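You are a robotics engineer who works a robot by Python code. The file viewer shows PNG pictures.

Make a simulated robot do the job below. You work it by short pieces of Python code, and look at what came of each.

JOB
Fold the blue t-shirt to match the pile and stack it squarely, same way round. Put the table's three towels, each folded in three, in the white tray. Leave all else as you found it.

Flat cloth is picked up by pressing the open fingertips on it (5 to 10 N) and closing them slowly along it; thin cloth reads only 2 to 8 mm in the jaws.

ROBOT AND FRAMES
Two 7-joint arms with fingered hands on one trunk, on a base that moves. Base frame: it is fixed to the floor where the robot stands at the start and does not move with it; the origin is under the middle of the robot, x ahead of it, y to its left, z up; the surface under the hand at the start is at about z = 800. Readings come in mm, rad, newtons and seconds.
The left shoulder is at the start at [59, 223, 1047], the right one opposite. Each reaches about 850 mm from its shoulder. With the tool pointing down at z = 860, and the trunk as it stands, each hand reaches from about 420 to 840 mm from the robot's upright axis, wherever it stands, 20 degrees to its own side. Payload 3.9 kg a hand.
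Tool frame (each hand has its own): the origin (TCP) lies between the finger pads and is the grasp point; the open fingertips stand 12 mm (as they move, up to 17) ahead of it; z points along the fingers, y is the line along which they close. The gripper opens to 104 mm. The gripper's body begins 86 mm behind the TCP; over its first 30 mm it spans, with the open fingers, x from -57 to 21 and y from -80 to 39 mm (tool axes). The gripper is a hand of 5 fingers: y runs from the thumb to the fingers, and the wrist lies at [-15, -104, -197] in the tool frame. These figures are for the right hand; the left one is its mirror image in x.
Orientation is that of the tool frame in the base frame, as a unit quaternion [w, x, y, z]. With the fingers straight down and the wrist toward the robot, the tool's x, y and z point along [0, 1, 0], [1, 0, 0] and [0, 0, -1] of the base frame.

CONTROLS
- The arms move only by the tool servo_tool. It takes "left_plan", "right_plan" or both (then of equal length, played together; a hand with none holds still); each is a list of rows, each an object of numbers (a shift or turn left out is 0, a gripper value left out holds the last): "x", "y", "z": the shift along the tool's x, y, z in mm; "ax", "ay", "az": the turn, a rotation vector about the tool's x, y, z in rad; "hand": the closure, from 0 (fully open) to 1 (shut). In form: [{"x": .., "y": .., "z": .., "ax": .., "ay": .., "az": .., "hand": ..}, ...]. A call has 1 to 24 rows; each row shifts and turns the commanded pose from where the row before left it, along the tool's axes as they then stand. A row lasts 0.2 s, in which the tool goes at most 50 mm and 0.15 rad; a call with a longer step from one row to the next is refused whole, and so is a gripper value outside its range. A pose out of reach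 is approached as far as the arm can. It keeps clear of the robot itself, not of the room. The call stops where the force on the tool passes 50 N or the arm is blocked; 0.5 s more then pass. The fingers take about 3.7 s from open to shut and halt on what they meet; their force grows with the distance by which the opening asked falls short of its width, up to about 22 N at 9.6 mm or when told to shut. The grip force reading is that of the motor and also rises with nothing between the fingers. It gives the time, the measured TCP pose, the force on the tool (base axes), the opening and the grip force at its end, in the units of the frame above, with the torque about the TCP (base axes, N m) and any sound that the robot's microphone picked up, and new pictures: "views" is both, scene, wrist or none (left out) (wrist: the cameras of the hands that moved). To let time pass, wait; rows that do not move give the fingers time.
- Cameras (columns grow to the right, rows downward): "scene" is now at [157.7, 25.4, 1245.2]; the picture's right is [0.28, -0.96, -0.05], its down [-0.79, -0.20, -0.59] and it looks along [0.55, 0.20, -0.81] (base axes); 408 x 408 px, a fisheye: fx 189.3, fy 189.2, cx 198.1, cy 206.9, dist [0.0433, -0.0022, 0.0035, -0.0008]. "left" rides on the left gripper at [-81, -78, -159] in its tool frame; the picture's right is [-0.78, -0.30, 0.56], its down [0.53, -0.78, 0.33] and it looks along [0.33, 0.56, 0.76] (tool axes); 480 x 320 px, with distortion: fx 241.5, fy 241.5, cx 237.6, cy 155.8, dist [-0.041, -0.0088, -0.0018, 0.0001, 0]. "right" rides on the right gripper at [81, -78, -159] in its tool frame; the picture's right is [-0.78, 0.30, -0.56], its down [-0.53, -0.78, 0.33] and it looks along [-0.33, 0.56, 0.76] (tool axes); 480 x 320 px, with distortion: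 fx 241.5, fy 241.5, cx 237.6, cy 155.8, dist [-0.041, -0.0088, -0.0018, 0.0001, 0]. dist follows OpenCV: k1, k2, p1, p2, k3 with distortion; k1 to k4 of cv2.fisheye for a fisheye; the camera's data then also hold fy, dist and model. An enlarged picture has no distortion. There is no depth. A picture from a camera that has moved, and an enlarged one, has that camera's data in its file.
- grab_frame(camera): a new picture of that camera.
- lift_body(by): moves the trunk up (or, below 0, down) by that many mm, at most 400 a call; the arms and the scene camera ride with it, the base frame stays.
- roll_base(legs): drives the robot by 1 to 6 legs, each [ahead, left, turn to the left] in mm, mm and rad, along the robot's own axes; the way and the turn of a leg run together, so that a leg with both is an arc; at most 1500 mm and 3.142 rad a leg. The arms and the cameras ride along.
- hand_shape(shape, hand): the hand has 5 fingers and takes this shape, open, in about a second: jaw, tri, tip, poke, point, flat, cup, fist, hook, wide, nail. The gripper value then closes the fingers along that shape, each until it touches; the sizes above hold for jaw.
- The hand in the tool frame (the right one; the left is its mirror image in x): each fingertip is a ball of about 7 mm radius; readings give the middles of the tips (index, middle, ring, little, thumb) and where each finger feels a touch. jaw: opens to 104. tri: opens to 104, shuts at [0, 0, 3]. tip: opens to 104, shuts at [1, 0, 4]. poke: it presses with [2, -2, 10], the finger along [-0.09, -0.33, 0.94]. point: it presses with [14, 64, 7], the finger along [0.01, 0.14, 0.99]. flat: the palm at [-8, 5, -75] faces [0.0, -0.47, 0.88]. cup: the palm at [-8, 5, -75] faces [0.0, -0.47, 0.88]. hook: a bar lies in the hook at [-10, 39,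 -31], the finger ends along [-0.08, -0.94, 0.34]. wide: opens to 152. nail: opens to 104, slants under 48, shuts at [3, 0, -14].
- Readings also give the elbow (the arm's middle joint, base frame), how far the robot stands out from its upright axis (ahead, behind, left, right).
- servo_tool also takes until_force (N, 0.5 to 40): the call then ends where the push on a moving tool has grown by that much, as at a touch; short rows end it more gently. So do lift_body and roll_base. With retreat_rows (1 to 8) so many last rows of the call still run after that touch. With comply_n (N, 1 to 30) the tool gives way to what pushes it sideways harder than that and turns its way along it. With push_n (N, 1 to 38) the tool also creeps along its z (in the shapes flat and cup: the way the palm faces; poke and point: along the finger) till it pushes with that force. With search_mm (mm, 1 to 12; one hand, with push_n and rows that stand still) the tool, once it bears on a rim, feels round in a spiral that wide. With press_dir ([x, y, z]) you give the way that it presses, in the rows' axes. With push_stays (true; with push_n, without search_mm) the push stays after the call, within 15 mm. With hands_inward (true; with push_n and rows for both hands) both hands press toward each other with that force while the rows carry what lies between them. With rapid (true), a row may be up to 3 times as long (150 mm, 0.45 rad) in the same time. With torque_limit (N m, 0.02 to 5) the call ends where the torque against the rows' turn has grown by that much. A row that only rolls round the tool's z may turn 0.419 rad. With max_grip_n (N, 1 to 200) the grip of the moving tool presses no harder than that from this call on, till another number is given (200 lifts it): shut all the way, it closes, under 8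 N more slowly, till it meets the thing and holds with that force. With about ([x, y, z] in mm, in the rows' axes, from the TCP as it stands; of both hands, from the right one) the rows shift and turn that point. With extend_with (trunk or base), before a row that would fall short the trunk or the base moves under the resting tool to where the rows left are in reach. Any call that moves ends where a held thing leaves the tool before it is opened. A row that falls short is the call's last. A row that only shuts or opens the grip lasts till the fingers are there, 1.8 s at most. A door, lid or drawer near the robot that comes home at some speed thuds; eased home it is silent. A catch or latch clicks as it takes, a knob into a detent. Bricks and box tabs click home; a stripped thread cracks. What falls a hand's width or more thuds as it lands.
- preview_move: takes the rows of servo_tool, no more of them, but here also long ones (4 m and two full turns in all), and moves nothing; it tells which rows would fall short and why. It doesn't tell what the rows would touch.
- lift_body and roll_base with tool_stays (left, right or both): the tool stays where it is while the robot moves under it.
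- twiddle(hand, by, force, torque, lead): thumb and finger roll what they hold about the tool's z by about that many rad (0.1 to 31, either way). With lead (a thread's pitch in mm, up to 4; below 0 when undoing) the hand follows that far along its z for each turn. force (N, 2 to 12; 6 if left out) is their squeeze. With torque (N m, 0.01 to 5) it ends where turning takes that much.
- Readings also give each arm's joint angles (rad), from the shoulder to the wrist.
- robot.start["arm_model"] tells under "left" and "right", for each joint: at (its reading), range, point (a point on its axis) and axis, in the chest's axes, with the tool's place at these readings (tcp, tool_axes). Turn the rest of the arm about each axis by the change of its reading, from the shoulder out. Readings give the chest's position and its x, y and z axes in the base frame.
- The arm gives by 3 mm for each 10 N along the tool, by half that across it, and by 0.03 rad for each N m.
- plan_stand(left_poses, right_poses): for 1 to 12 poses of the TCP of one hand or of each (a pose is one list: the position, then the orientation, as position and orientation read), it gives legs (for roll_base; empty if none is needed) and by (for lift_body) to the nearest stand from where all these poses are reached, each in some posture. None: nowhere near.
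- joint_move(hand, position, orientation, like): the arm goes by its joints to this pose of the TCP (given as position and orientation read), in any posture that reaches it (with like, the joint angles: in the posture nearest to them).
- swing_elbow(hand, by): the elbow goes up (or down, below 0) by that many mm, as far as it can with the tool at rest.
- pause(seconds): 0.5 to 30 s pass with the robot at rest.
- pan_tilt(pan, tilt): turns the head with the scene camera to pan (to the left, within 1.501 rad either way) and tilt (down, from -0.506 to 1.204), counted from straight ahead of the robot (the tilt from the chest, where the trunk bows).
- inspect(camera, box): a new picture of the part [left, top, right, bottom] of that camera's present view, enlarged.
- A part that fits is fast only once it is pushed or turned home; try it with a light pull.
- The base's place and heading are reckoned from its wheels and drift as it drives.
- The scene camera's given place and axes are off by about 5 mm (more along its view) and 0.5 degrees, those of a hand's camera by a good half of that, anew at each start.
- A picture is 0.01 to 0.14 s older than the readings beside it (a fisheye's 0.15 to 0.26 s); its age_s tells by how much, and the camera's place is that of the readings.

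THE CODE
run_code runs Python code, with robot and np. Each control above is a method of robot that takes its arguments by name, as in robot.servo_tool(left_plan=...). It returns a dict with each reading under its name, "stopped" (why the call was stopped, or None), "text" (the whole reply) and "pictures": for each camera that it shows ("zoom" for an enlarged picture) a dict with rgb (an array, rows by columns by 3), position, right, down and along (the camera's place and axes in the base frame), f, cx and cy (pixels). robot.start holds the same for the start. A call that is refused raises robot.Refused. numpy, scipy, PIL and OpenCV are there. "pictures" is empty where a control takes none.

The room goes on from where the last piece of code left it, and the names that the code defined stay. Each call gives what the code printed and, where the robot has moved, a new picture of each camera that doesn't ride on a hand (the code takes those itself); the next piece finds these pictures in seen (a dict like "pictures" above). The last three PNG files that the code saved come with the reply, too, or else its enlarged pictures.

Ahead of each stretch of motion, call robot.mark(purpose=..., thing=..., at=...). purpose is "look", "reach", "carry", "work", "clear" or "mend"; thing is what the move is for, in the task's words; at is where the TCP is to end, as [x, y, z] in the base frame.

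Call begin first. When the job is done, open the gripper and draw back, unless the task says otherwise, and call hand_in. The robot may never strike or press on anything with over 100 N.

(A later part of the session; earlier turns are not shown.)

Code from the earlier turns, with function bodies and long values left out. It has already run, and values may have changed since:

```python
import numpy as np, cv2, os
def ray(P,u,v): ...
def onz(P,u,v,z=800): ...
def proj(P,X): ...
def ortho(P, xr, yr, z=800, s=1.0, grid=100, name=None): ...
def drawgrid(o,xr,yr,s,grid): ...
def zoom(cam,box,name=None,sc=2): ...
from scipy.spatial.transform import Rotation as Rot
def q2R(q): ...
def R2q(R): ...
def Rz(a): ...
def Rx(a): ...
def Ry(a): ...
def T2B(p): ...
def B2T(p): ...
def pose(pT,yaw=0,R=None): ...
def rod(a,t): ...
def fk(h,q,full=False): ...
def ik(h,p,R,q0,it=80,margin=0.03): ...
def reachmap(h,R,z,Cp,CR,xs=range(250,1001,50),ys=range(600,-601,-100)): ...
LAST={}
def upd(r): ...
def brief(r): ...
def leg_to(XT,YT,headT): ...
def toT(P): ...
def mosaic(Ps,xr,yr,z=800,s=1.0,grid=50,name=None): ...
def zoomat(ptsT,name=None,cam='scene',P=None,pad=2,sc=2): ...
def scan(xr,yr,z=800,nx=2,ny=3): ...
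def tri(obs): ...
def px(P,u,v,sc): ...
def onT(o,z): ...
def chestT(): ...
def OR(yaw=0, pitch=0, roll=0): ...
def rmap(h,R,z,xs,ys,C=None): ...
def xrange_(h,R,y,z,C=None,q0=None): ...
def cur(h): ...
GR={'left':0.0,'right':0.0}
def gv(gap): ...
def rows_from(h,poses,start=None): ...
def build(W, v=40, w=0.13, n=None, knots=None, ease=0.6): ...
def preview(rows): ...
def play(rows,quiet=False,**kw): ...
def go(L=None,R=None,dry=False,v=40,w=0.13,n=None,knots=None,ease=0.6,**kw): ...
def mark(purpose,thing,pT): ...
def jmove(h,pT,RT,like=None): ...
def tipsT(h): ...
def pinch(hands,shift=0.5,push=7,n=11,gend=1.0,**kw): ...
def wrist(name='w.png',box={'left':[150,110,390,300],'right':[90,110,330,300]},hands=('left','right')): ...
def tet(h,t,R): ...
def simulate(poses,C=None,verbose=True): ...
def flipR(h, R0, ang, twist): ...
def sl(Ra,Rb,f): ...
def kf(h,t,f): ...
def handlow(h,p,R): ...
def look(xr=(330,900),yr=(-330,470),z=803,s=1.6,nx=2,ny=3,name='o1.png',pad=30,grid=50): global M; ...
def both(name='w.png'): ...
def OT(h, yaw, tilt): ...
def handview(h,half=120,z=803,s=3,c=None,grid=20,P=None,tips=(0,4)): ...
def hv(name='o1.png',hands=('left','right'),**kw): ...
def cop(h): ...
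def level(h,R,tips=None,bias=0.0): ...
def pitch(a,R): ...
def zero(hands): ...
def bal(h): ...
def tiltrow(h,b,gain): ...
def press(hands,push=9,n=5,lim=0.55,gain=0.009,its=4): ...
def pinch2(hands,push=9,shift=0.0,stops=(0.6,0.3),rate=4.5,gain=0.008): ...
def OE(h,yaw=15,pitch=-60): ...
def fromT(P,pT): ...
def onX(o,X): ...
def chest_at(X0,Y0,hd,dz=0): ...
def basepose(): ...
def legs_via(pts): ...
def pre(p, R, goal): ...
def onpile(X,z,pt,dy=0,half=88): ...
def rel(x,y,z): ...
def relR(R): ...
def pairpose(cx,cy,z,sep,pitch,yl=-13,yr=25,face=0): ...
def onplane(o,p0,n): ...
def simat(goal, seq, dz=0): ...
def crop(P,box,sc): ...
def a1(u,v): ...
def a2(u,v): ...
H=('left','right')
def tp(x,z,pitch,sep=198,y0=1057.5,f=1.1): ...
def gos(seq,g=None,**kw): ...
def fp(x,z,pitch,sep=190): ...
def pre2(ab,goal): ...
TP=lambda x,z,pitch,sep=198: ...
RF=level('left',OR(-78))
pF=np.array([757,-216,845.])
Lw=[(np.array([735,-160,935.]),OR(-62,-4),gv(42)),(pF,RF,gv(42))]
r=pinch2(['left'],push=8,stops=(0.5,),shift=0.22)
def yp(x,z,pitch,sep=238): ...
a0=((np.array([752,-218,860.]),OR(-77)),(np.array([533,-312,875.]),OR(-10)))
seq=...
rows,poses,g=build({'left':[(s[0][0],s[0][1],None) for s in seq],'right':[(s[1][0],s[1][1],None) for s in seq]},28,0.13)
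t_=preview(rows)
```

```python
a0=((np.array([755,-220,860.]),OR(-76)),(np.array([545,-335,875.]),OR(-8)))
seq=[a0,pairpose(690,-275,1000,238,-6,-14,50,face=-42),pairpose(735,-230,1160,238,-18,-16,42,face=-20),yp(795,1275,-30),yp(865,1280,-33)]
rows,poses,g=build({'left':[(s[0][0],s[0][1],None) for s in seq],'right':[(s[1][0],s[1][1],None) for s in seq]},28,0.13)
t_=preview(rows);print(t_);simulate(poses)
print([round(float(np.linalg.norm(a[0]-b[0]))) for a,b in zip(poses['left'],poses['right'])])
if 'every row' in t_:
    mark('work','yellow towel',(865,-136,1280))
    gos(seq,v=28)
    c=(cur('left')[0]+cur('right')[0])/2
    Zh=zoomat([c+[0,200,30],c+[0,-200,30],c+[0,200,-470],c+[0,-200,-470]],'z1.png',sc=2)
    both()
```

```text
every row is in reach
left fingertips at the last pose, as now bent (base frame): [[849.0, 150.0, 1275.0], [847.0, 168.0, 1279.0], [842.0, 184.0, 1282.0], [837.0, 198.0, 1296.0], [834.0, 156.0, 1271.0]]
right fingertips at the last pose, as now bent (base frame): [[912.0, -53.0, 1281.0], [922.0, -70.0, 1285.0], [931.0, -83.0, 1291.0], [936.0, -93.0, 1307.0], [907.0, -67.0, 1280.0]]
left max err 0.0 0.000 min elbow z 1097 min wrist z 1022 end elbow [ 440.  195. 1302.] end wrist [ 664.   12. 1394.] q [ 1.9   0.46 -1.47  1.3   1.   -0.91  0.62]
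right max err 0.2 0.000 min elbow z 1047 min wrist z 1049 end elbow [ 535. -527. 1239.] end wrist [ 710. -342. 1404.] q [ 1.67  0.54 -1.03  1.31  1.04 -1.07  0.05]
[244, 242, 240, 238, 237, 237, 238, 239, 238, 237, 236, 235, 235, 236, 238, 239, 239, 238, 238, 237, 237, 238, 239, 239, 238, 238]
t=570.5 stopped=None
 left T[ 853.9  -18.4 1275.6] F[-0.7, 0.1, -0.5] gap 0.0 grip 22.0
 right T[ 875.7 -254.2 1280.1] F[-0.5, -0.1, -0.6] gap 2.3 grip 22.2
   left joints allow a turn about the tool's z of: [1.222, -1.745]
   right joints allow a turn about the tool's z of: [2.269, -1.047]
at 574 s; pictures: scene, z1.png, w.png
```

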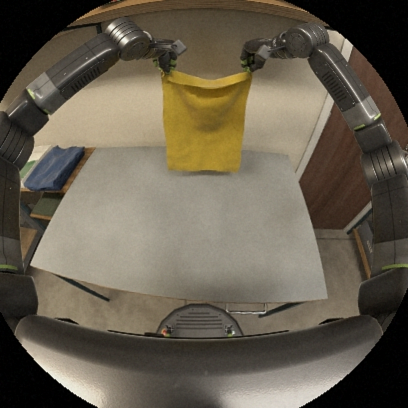

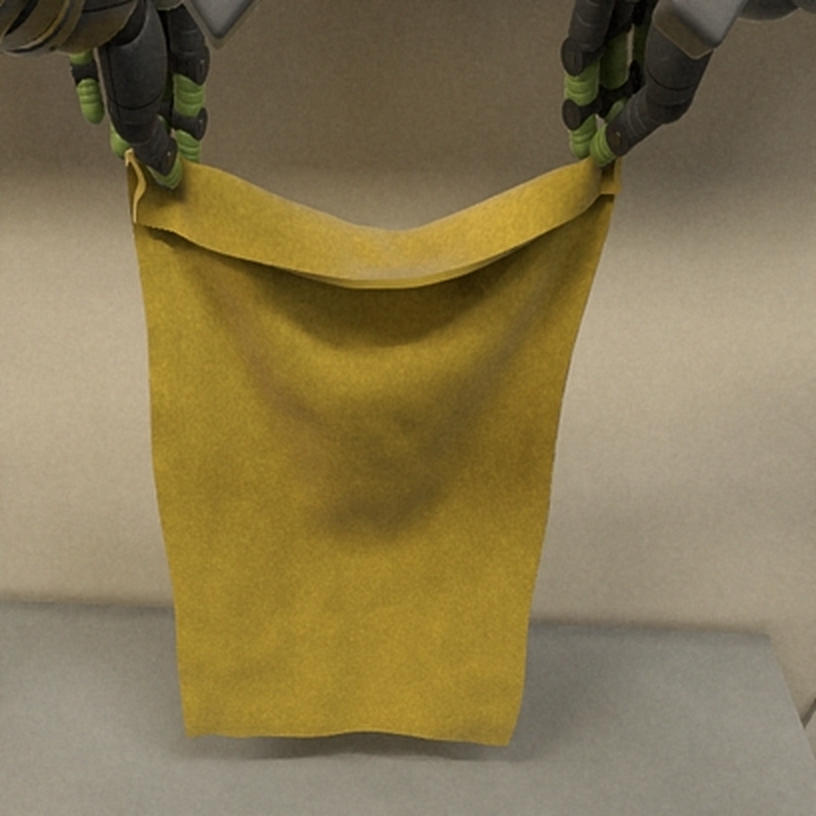

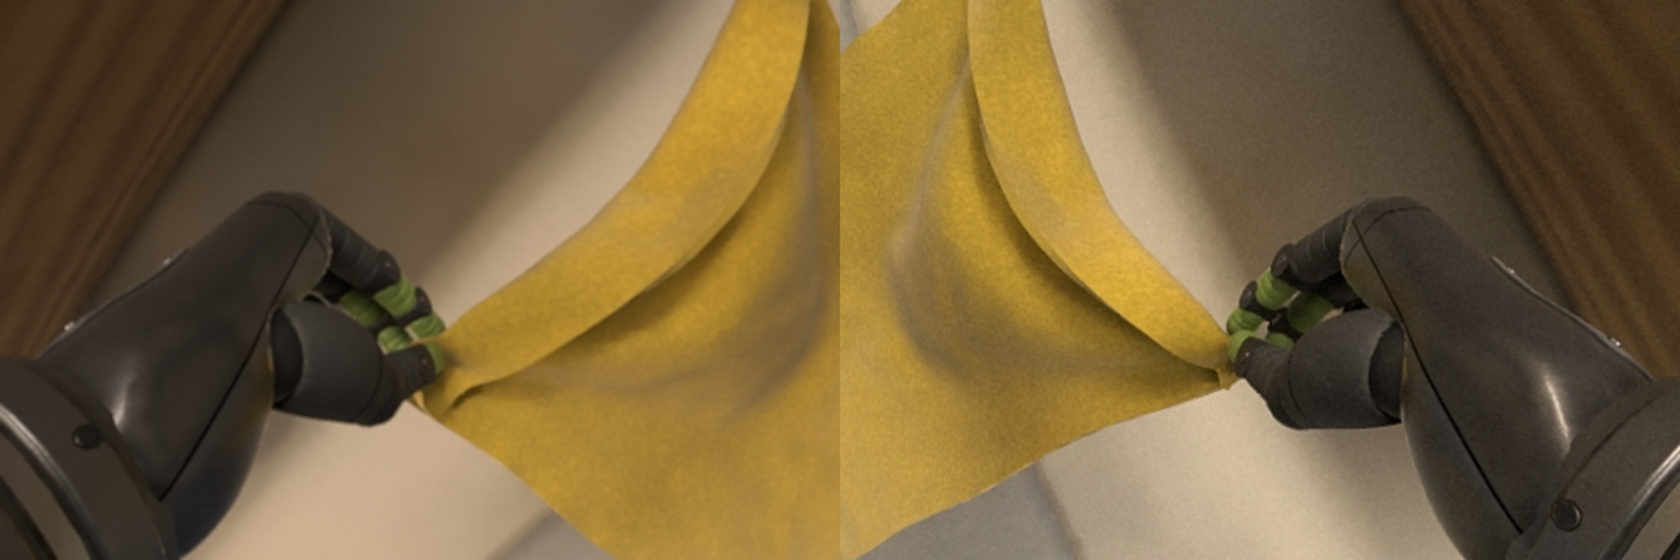

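```python
ok=False
for x0 in (900,925,945):
    lay=[yp(x0+5,1262,-38,244),yp(x0-2,1226,-38,246),yp(x0-170,1060,-25,247),yp(x0-322,905,-8,247),yp(x0-375,850,-2,247),yp(x0-398,828,0,247)]
    rows,poses,g=build({'left':[(s[0][0],s[0][1],None) for s in lay],'right':[(s[1][0],s[1][1],None) for s in lay]},30,0.13)
    t_=preview(rows);print(x0,t_.split('\n')[0][:250])
    if 'every row' in t_: ok=True;break
simulate(poses)
if ok:
    mark('work','yellow towel',(lay[-1][0][0]+lay[-1][1][0])/2)
    r=gos(lay,v=30)
    both()
    look(xr=(430,1050),yr=(-380,80),z=803,s=1.5,nx=2,ny=2)
```

```text
900 every row is in reach
left max err 0.2 0.000 min elbow z 1091 min wrist z 1025 end elbow [ 348.  285. 1091.] end wrist [ 393.   -7. 1025.] q [ 1.09  0.83 -1.81  2.33  0.26 -1.23  1.42]
right max err 0.2 0.000 min elbow z 1059 min wrist z 1025 end elbow [ 378. -664. 1059.] end wrist [ 442. -370. 1025.] q [ 0.64  1.03 -1.29  2.35  0.38 -1.04  0.85]
t=582.0 stopped=None
 left T[492.7 -46.5 827.3] F[-0.5, -0.3, -0.2] gap 0.0 grip 22.2
 right T[ 513.  -290.1  827.8] F[-0.4, 0.4, -0.1] gap 2.3 grip 22.4
   left joints allow a turn about the tool's z of: [1.047, -0.873]
   right joints allow a turn about the tool's z of: [1.047, -4.538]
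at 582 s; pictures: scene, w.png, o1.png
```

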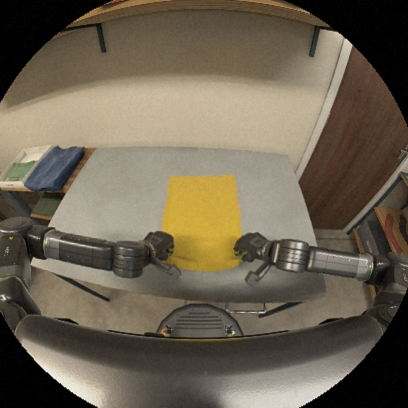

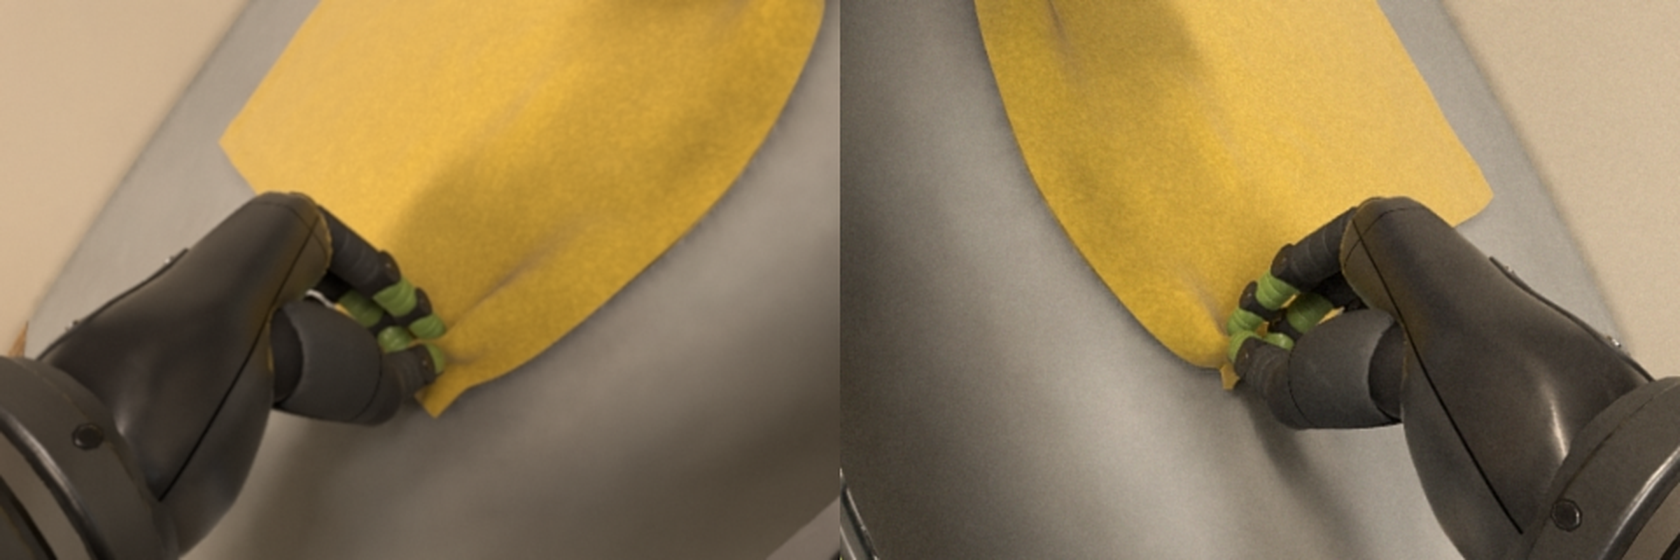

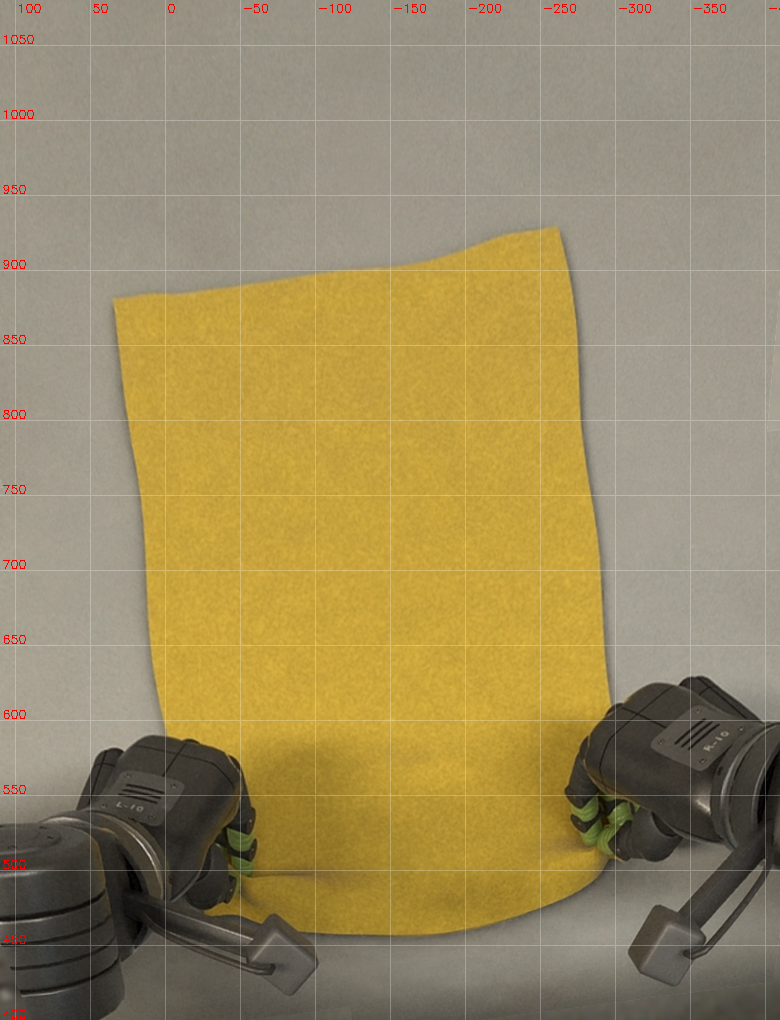

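```python
mark('clear','yellow towel',(510,-168,880))
gos([yp(497,826,0,258)],g=gv(36),v=8,n=7,quiet=True)
mark('reach','yellow towel',(757,-133,821))
a,b=pairpose(757.5,-133,860,200,0,-11,14,face=9)
gos([yp(515,878,0,258),pairpose(635,-152,900,235,0,-15,25,face=7),(a,b)],g=[gv(44),gv(50),gv(50)],v=35)
look(xr=(430,960),yr=(-350,80),z=803,s=1.6,nx=2,ny=2,name='z1.png')
hv(half=190,s=2,z=803)
```

```text
t=587.2 stopped=None
 left T[742.5 -35.3 860.5] F[-0.7, -0.3, -0.6] gap 48.3 grip 0.0
 right T[ 773.  -231.4  859.3] F[-0.4, 0.3, -0.2] gap 48.3 grip 0.2
   left joints allow a turn about the tool's z of: [1.745, -1.92]
   right joints allow a turn about the tool's z of: [2.094, -1.571]
at 587 s; pictures: scene, z1.png, o1.png
```

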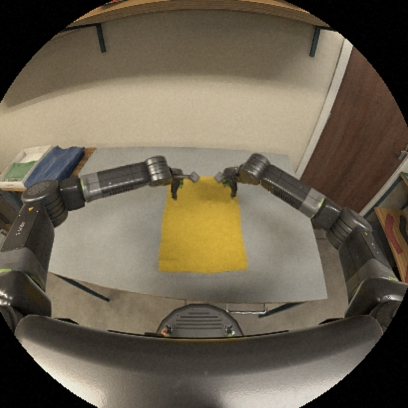

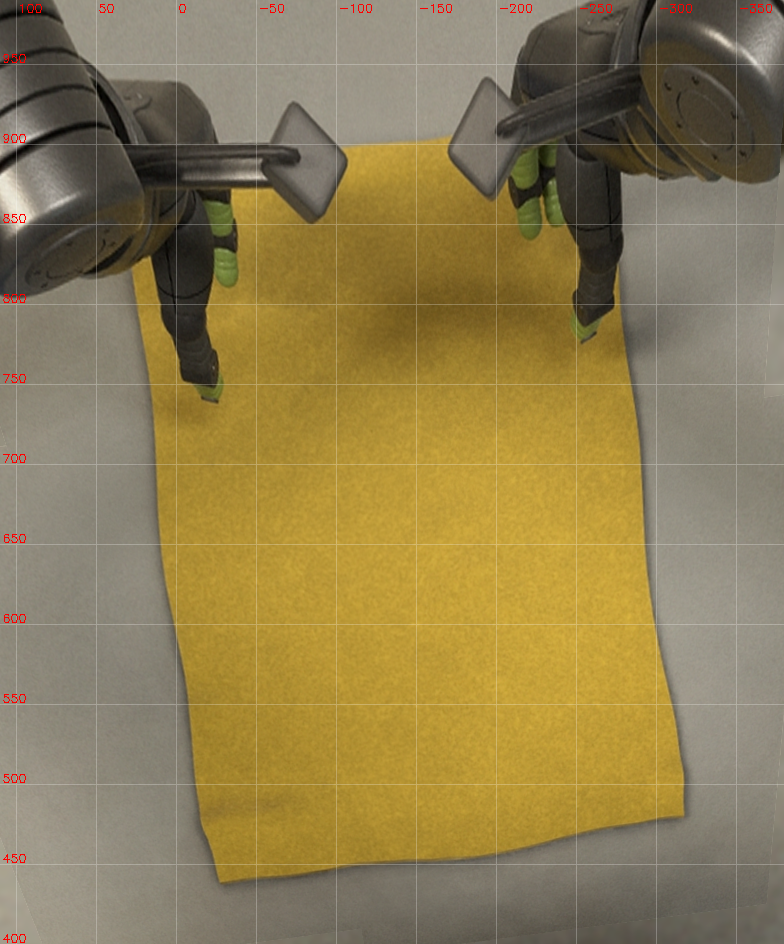

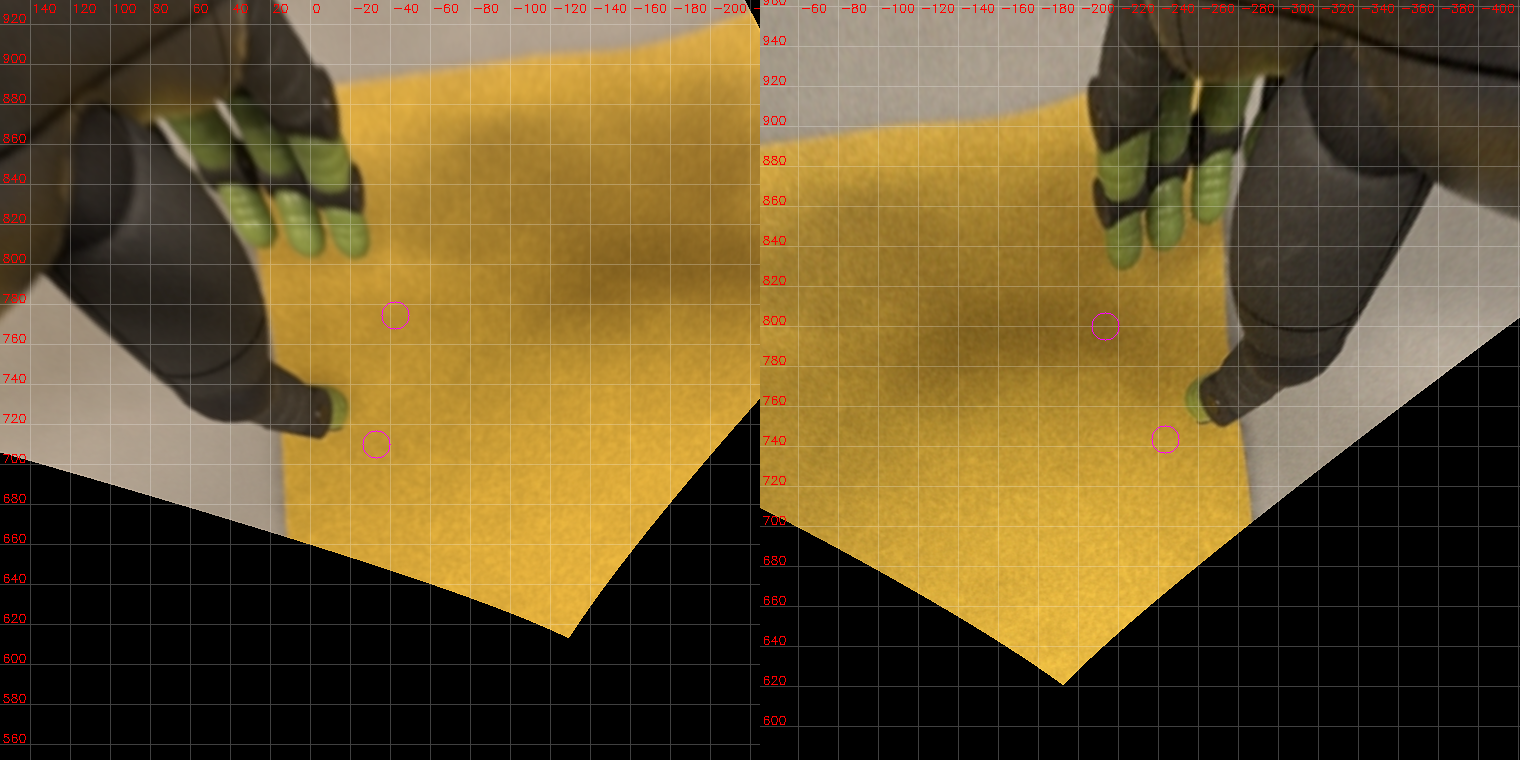

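```python
a,b=pairpose(761.5,-130,821,200,0,-11,14,face=9.3)
go(L=[(a[0],level('left',a[1]),None)],R=[(b[0],level('right',b[1]),None)],v=18,quiet=True)
zero(H)
mark('work','yellow towel',(761,-130,813))
press(H,push=8.5)
r=pinch2(H,push=8,stops=(0.5,),shift=0.3);brief(r)
both()
```

```text
balance {'left': [-0.18, 10.0], 'right': [-0.69, 8.5]} {'left': 813.8, 'right': 814.0}
balance {'left': [-0.52, 8.3], 'right': [-0.4, 7.9]} {'left': 813.9, 'right': 813.7}
  {'left': (21.7, 0.9, [-0.15, 10.6]), 'right': (20.1, 0.8, [0.2, 8.7])} None
  {'left': (6.1, 22.4, [1.23, 10.2]), 'right': (9.9, 22.1, [1.26, 8.6])} None
t=594.9 stopped=None
 left T[759.6 -33.1 812.7] F[-1.9, -0.9, 9.8] gap 6.1 grip 22.4
 right T[ 791.1 -222.1  812.6] F[-2.1, -0.8, 8.6] gap 9.9 grip 22.1
   left joints allow a turn about the tool's z of: [0.524, -1.571]
   right joints allow a turn about the tool's z of: [1.745, -1.222]
at 595 s; pictures: scene, w.png
```

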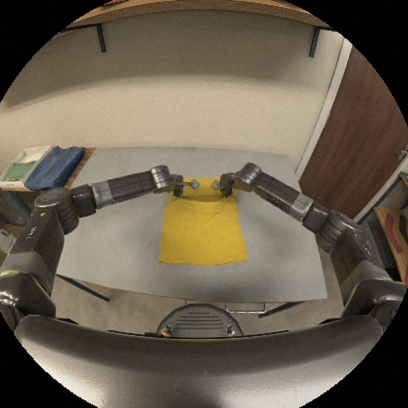

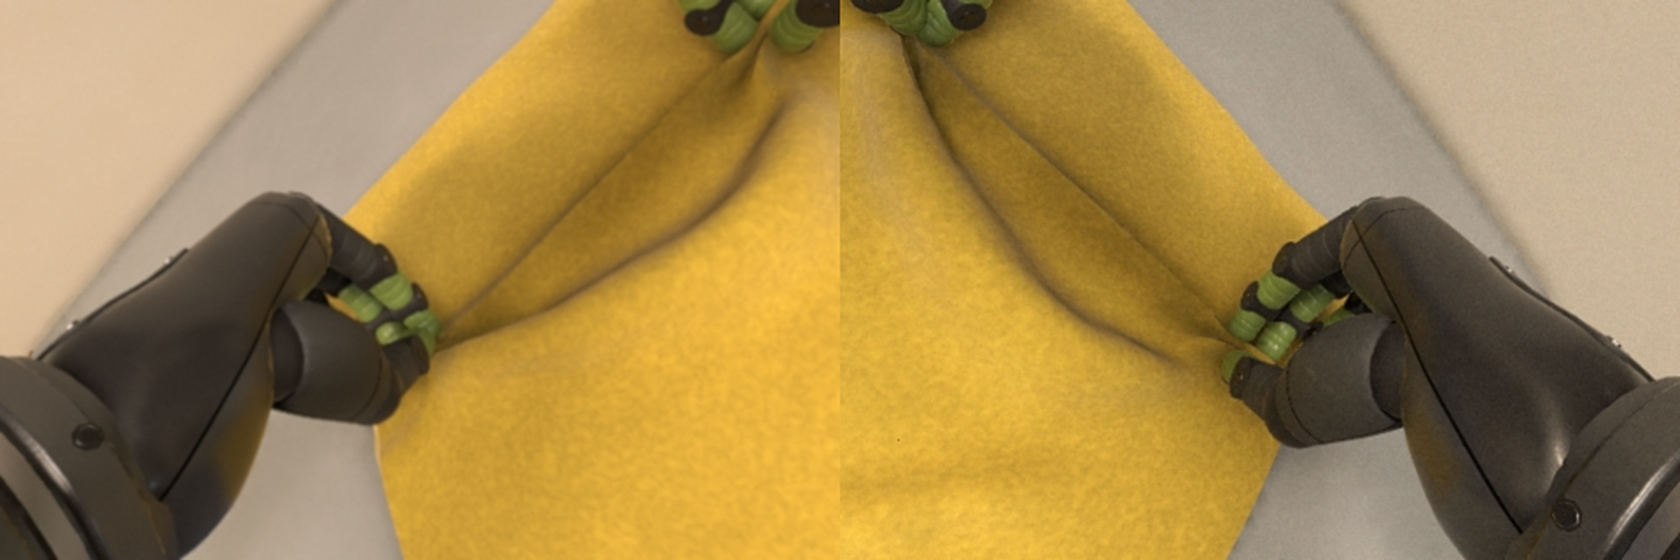

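```python
zoom('left',[185,135,295,235],'z1.png',sc=1.7)
zoom('right',[0,0,100,70],'z2.png',sc=1.7)
p=cur('left')[0];zoomat([p+[-50,70,-10],p+[-50,-50,-10],p+[40,70,40],p+[40,-50,40]],'z3.png',sc=2)
print(LAST['left_fingertips'],LAST['right_fingertips']);print([l for l in r['text'].split('\n') if 'touch' in l or 'feel' in l])
```

```text
[[-4.8, 8.9, 2.8], [10.1, 7.2, 1.6], [26.7, 5.4, 0.9], [43.5, 8.5, -11.6], [-0.1, 2.5, -1.7]] [[7.2, 11.4, 2.6], [-10.9, 12.7, 3.3], [-28.1, 9.2, -0.2], [-42.5, 9.7, -12.1], [2.1, -5.9, 1.0]]
[]
at 595 s; pictures: z1.png, z2.png, z3.png
```

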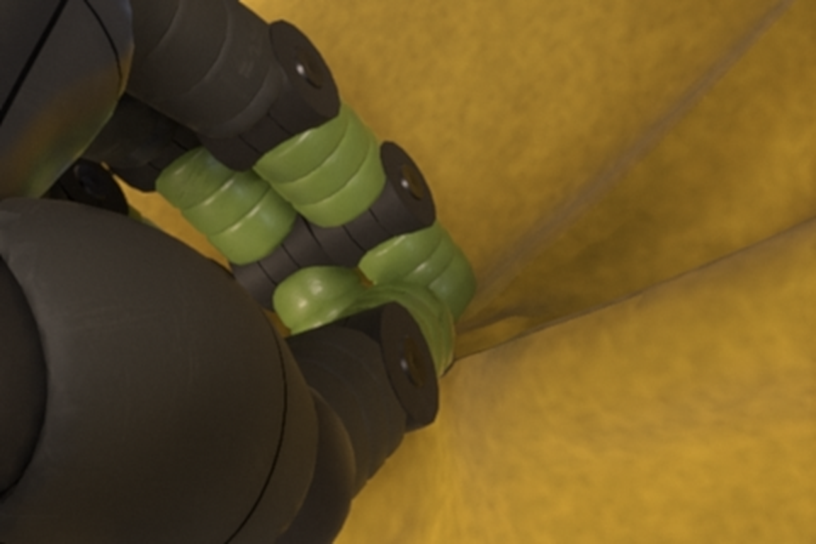

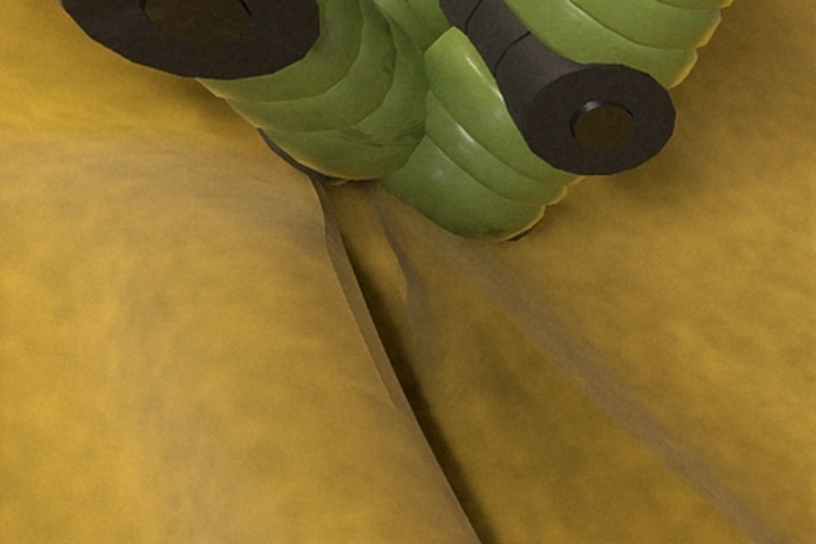

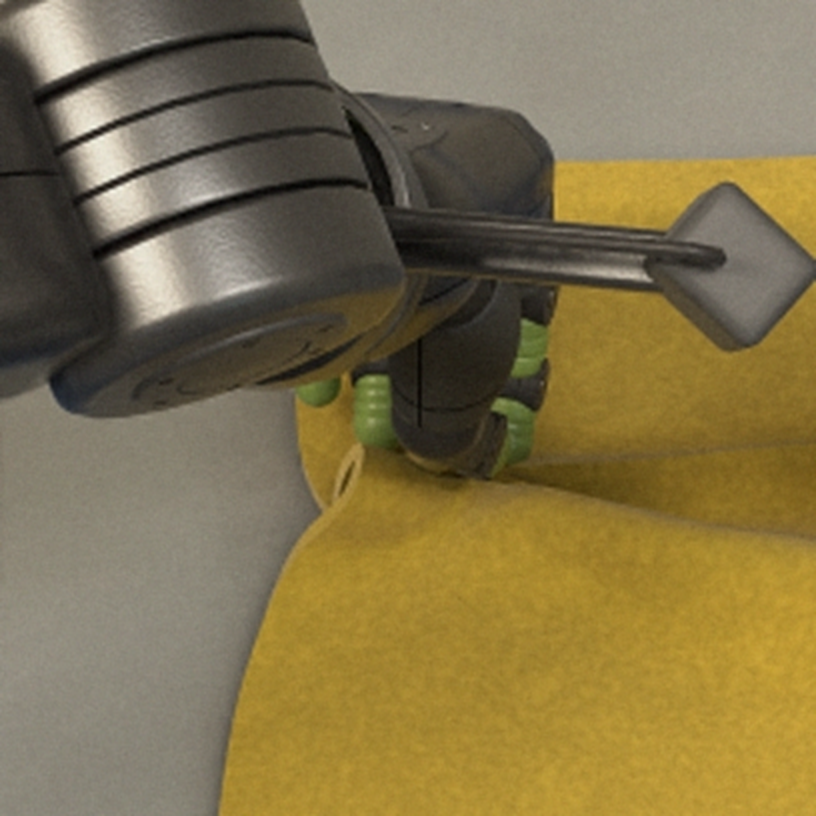

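```python
mark('mend','yellow towel',(752,-32,835))
RL=level('left',a[1])
Rl=a[1]
go(L=[(np.array([758,-33,830.]),Rl,gv(12)),(np.array([753,-32,838.]),Rl,gv(44))],v=10)
hv(hands=('left',),half=110,s=4,z=806,tips=(0,1,2,4))
p=cur('left')[0];zoomat([p+[-50,70,-30],p+[-50,-50,-30],p+[40,70,20],p+[40,-50,20]],'z3.png',sc=2)
```

```text
t=597.3 stopped=None
 left T[752.4 -30.8 832.2] F[-0.3, -0.4, -0.9] gap 41.0 grip 0.1
 right T[ 791.9 -222.1  812.8] F[-2.1, -1.9, 9.6] gap 8.7 grip 22.2
   left joints allow a turn about the tool's z of: [1.571, -1.745]
at 597 s; pictures: scene, o1.png, z3.png
```

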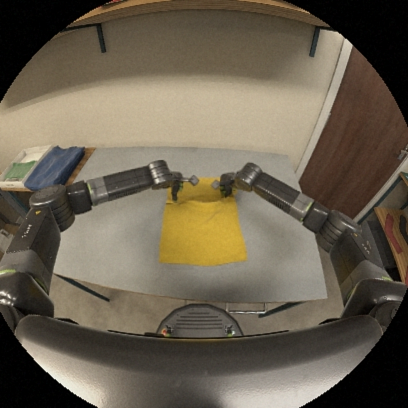

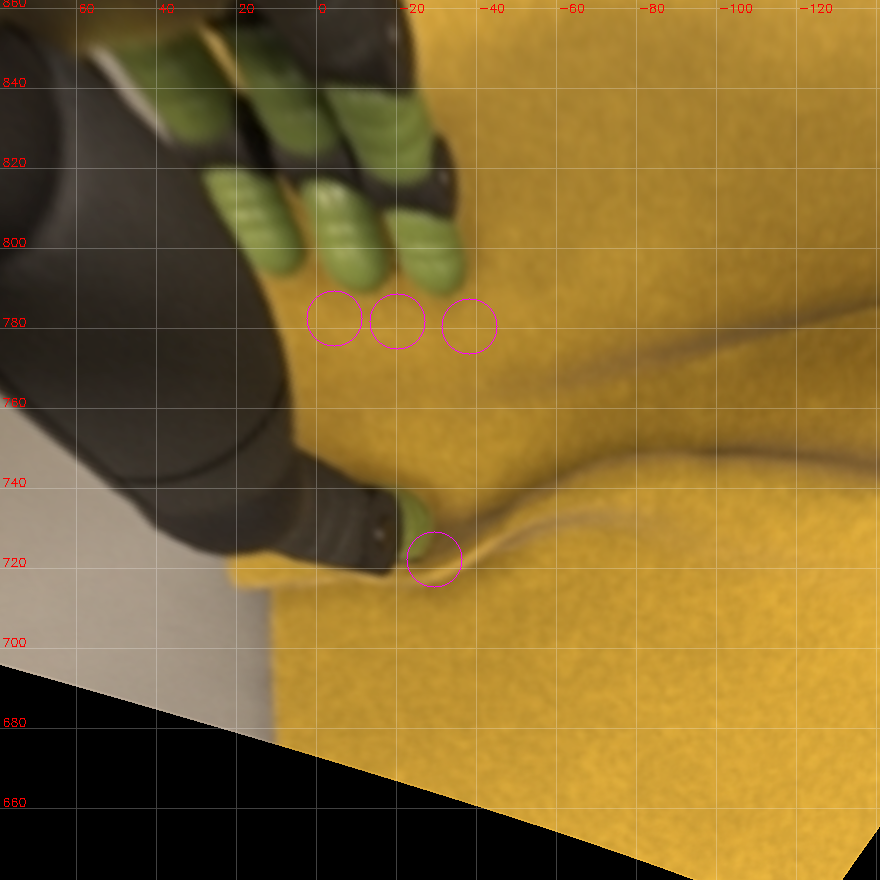

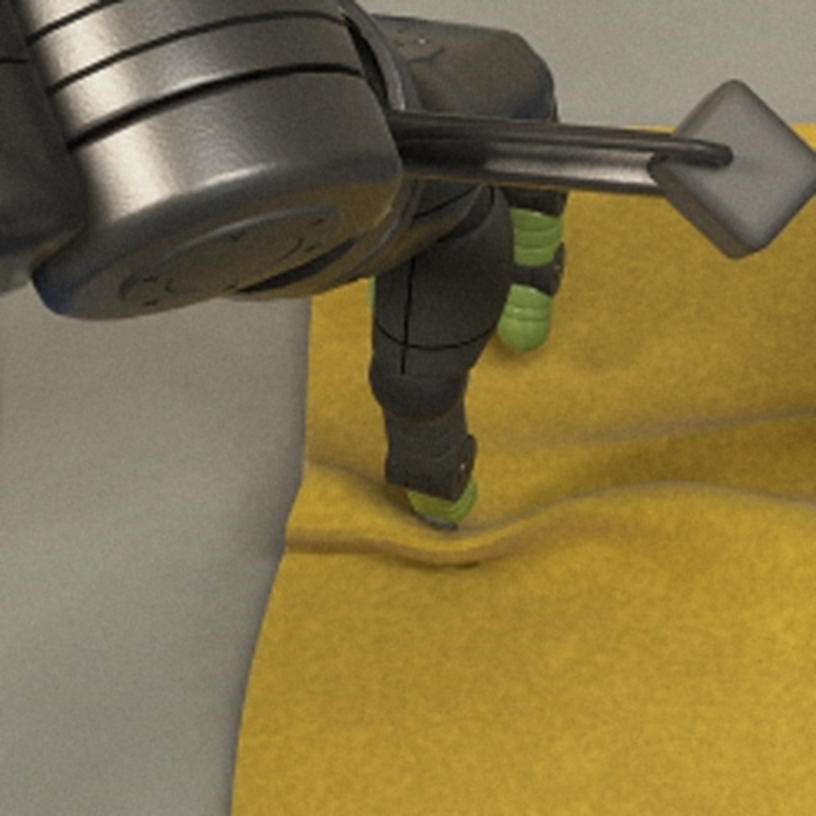

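```python
mark('mend','yellow towel',(735,-33,813))
go(L=[(np.array([748,-32,848.]),Rl,gv(50)),(np.array([733,-33,846.]),Rl,gv(54)),(np.array([734,-33,820.]),RL,gv(54))],v=14,quiet=True)
zero(['left'])
press(['left'],push=5,its=2)
n=10;g0=GR['left'];g1=gv(98)
r=upd(robot.servo_tool(left_plan=[dict(y=0.4,hand=round(g0+(g1-g0)*(i+1)/n,4)) for i in range(n)]+[dict(x=0.0)],push_n=4));GR['left']=g1;brief(r)
hv(hands=('left',),half=170,s=2.6,z=804,tips=(0,1,2,4))
look(xr=(430,960),yr=(-350,80),z=803,s=1.6,nx=2,ny=2,name='z1.png')
```

```text
balance {'left': [4.33, -4.7]} {'left': 830.5}
balance {'left': [-0.08, -3.1]} {'left': 830.7}
t=615.7 stopped=None
 left T[723.2 -32.4 842.6] F[-0.9, 0.2, 4.5] gap 89.7 grip 0.0
 right T[ 791.8 -222.2  813. ] F[-0.6, -1.5, 8.8] gap 8.4 grip 21.7
   left joints allow a turn about the tool's z of: [5.585, -2.967]
at 620 s; pictures: scene, o1.png, z1.png
```

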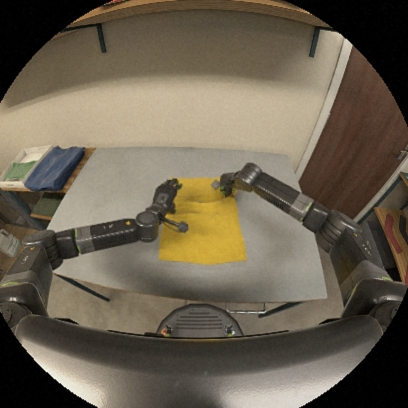

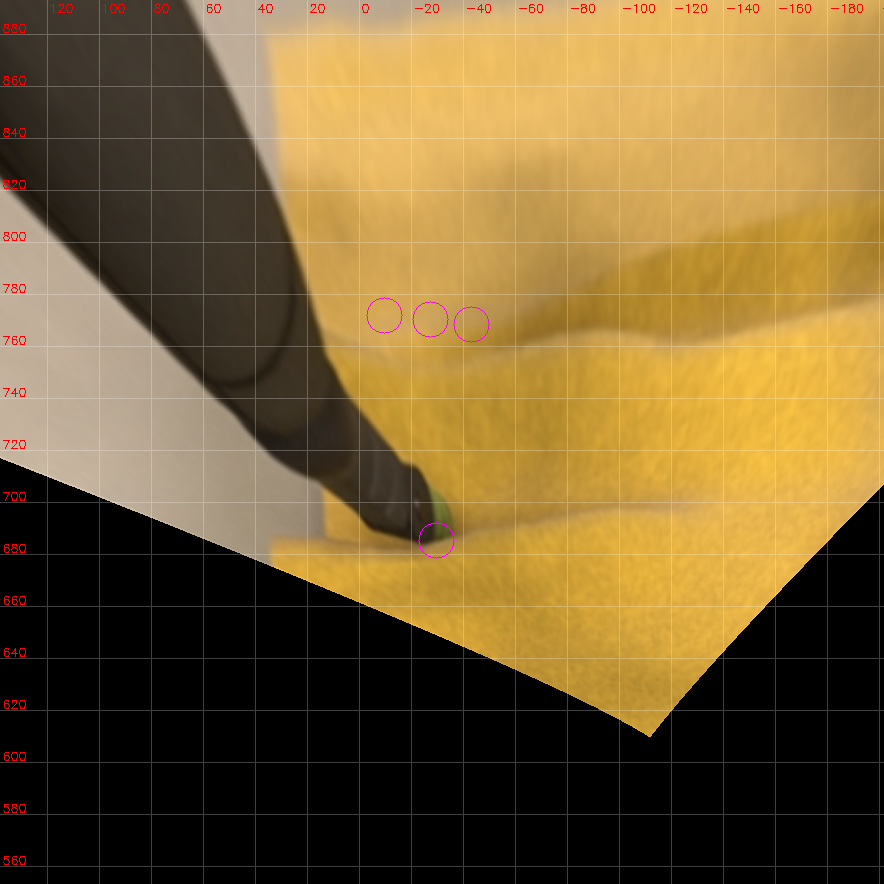

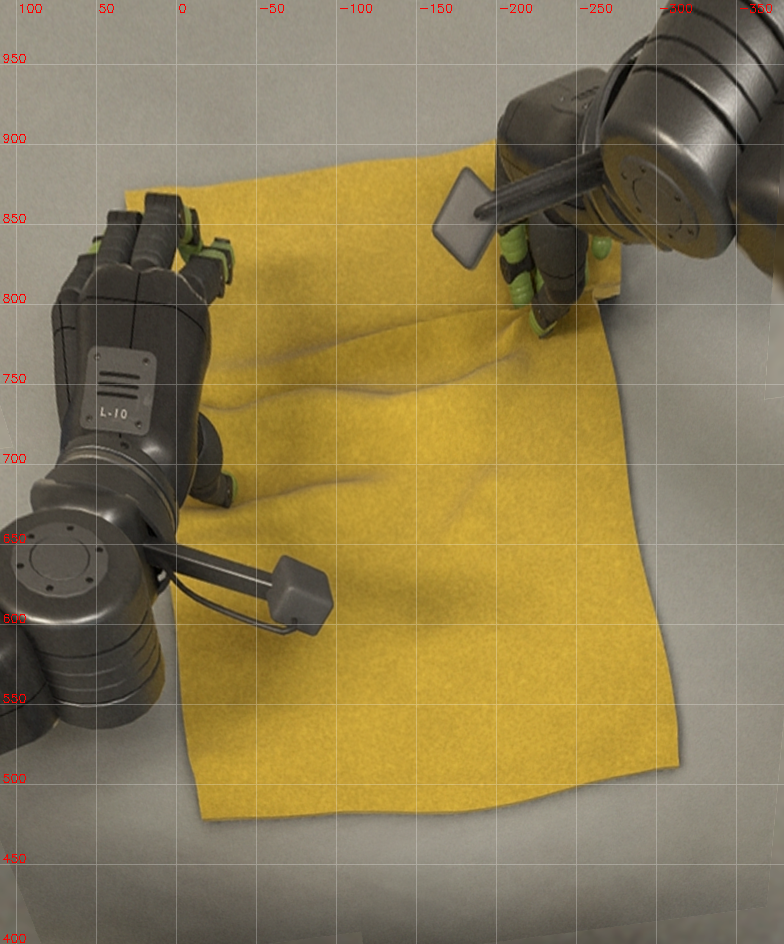

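```python
p,Rc=cur('left');print(np.degrees(Rot.from_matrix(Rc@Rl.T).as_rotvec()))
mark('mend','yellow towel',(748,-32,855))
go(L=[(p+[0,0,18],sl(Rc,Rl,0.15),gv(85)),(np.array([745,-32,858.]),Rl,gv(46))],v=15)
hv(hands=('left',),half=150,s=3,z=804,tips=(0,1,2,4))
look(xr=(600,940),yr=(-330,80),z=803,s=2.2,nx=2,ny=2,name='z1.png')
p=cur('left')[0];zoomat([p+[-90,70,-55],p+[-90,-50,-55],p+[60,70,0],p+[60,-50,0]],'z3.png',sc=2);
```

```text
[ -2.78053943 -35.84255804  -4.75518416]
t=623.0 stopped=None
 left T[746.  -31.6 856.2] F[-0.7, -0.4, -0.2] gap 46.0 grip 0.0
 right T[ 792.  -222.3  813. ] F[-1.8, -2.3, 10.4] gap 8.0 grip 22.1
   left joints allow a turn about the tool's z of: [1.745, -1.745]
at 623 s; pictures: scene, o1.png, z1.png, z3.png
```

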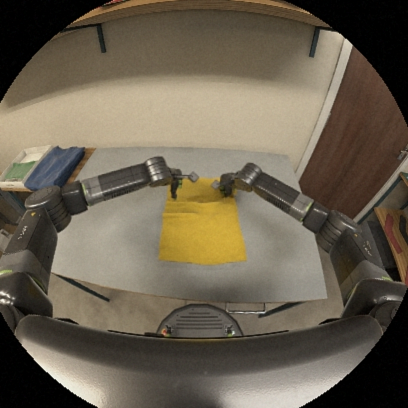

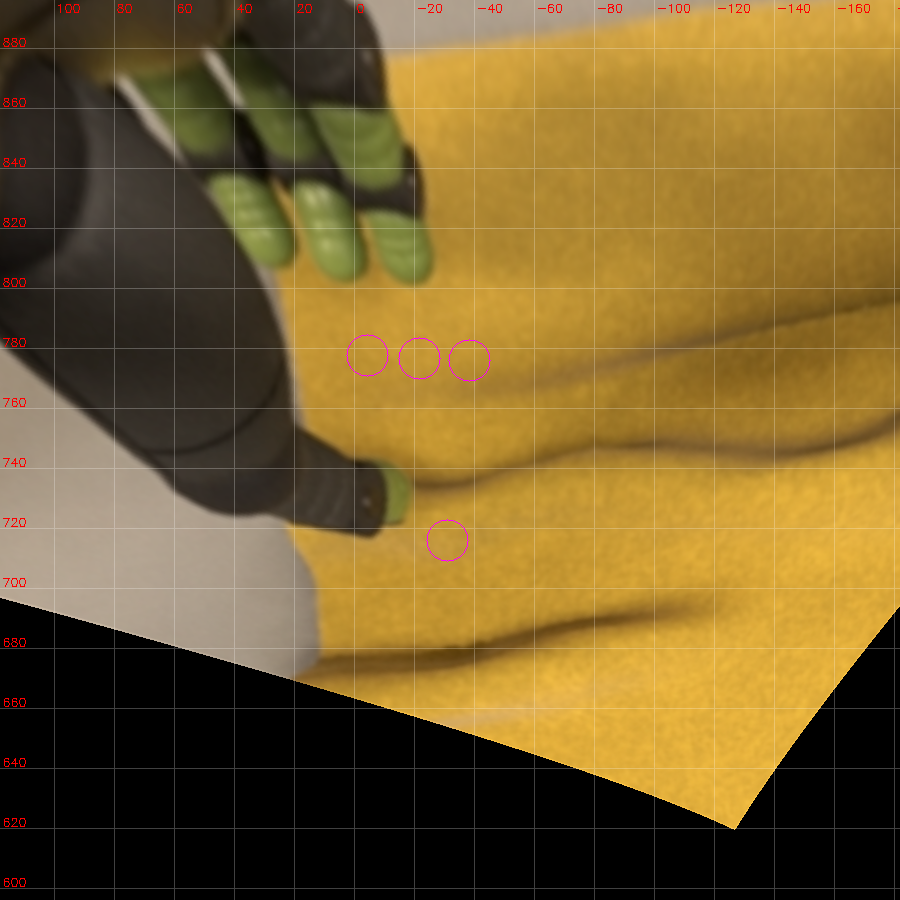

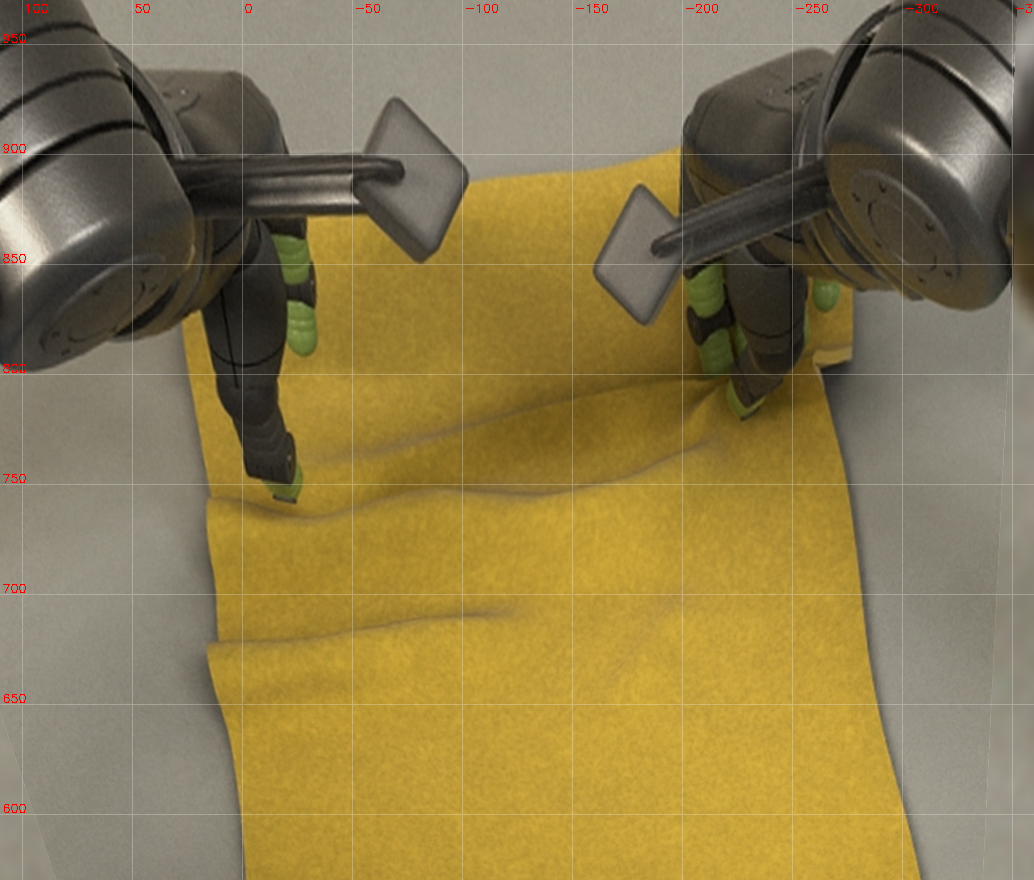

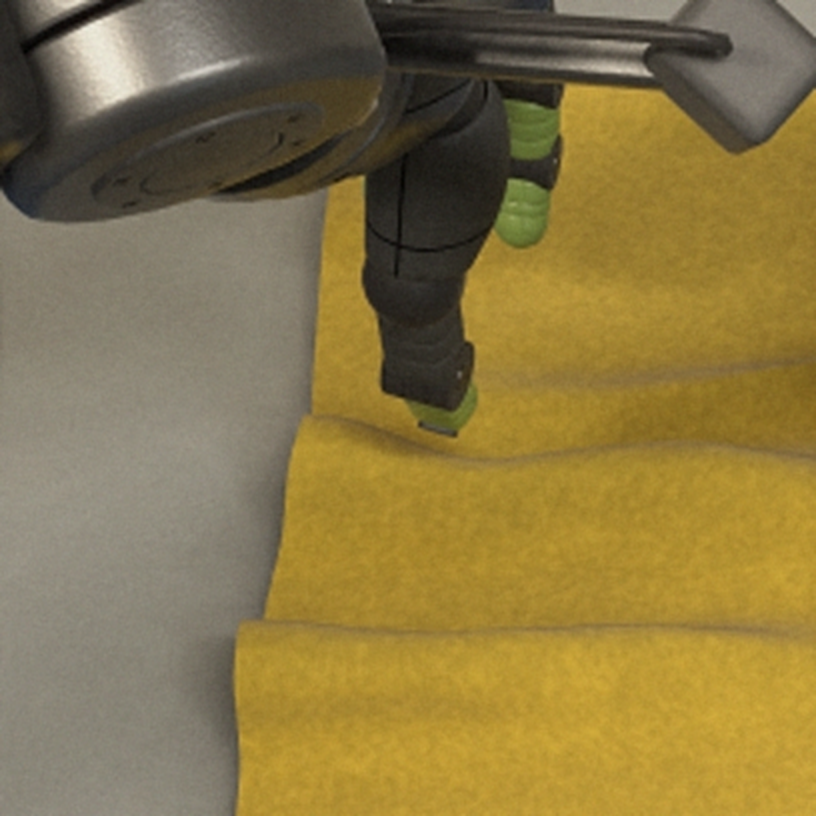

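```python
RL=level('left',Rl);print(np.degrees(Rot.from_matrix(RL@Rl.T).as_rotvec()))
assert Rot.from_matrix(RL@Rl.T).magnitude()<0.08
go(L=[(np.array([735,-33,838.]),RL,gv(42)),(np.array([736,-33,820.]),RL,gv(42))],v=14)
zero(['left'])
mark('work','yellow towel',(745,-33,813))
press(['left'],push=8.5,lim=0.45)
r=pinch2(['left'],push=8,stops=(0.5,),shift=0.3);brief(r)
print(LAST['left_fingertips'])
zoom('left',[185,135,295,235],'z1.png',sc=1.7)
p=cur('left')[0];zoomat([p+[-50,70,-10],p+[-50,-50,-10],p+[40,70,40],p+[40,-50,40]],'z3.png',sc=2);
```

```text
[-8.47095467e-02 -6.59796755e-01 -7.84285253e-17]
t=624.1 stopped=None
 left T[735.6 -32.2 819.4] F[-0.4, -0.5, 0.0] gap 41.4 grip 0.0
 right T[ 792.  -222.3  813.1] F[-1.9, -2.1, 9.9] gap 8.0 grip 21.9
   left joints allow a turn about the tool's z of: [0.698, -1.745]
balance {'left': [0.18, 7.0]} {'left': 813.7}
  {'left': (17.1, 2.4, [0.63, 9.1])} None
  {'left': (7.2, 21.4, [1.34, 7.6])} None
t=629.2 stopped=None
 left T[749.  -33.5 812.8] F[-2.8, -0.1, 7.6] gap 7.2 grip 21.4
 right T[ 791.7 -222.4  813.1] F[-0.3, -1.3, 9.0] gap 7.6 grip 21.6
   left joints allow a turn about the tool's z of: [0.524, -1.745]
[[-5.9, 10.1, 3.0], [10.6, 9.4, 3.3], [28.4, 6.1, 0.0], [41.7, 8.3, -12.4], [-1.5, -6.3, 0.8]]
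at 630 s; pictures: scene, z1.png, z3.png
```

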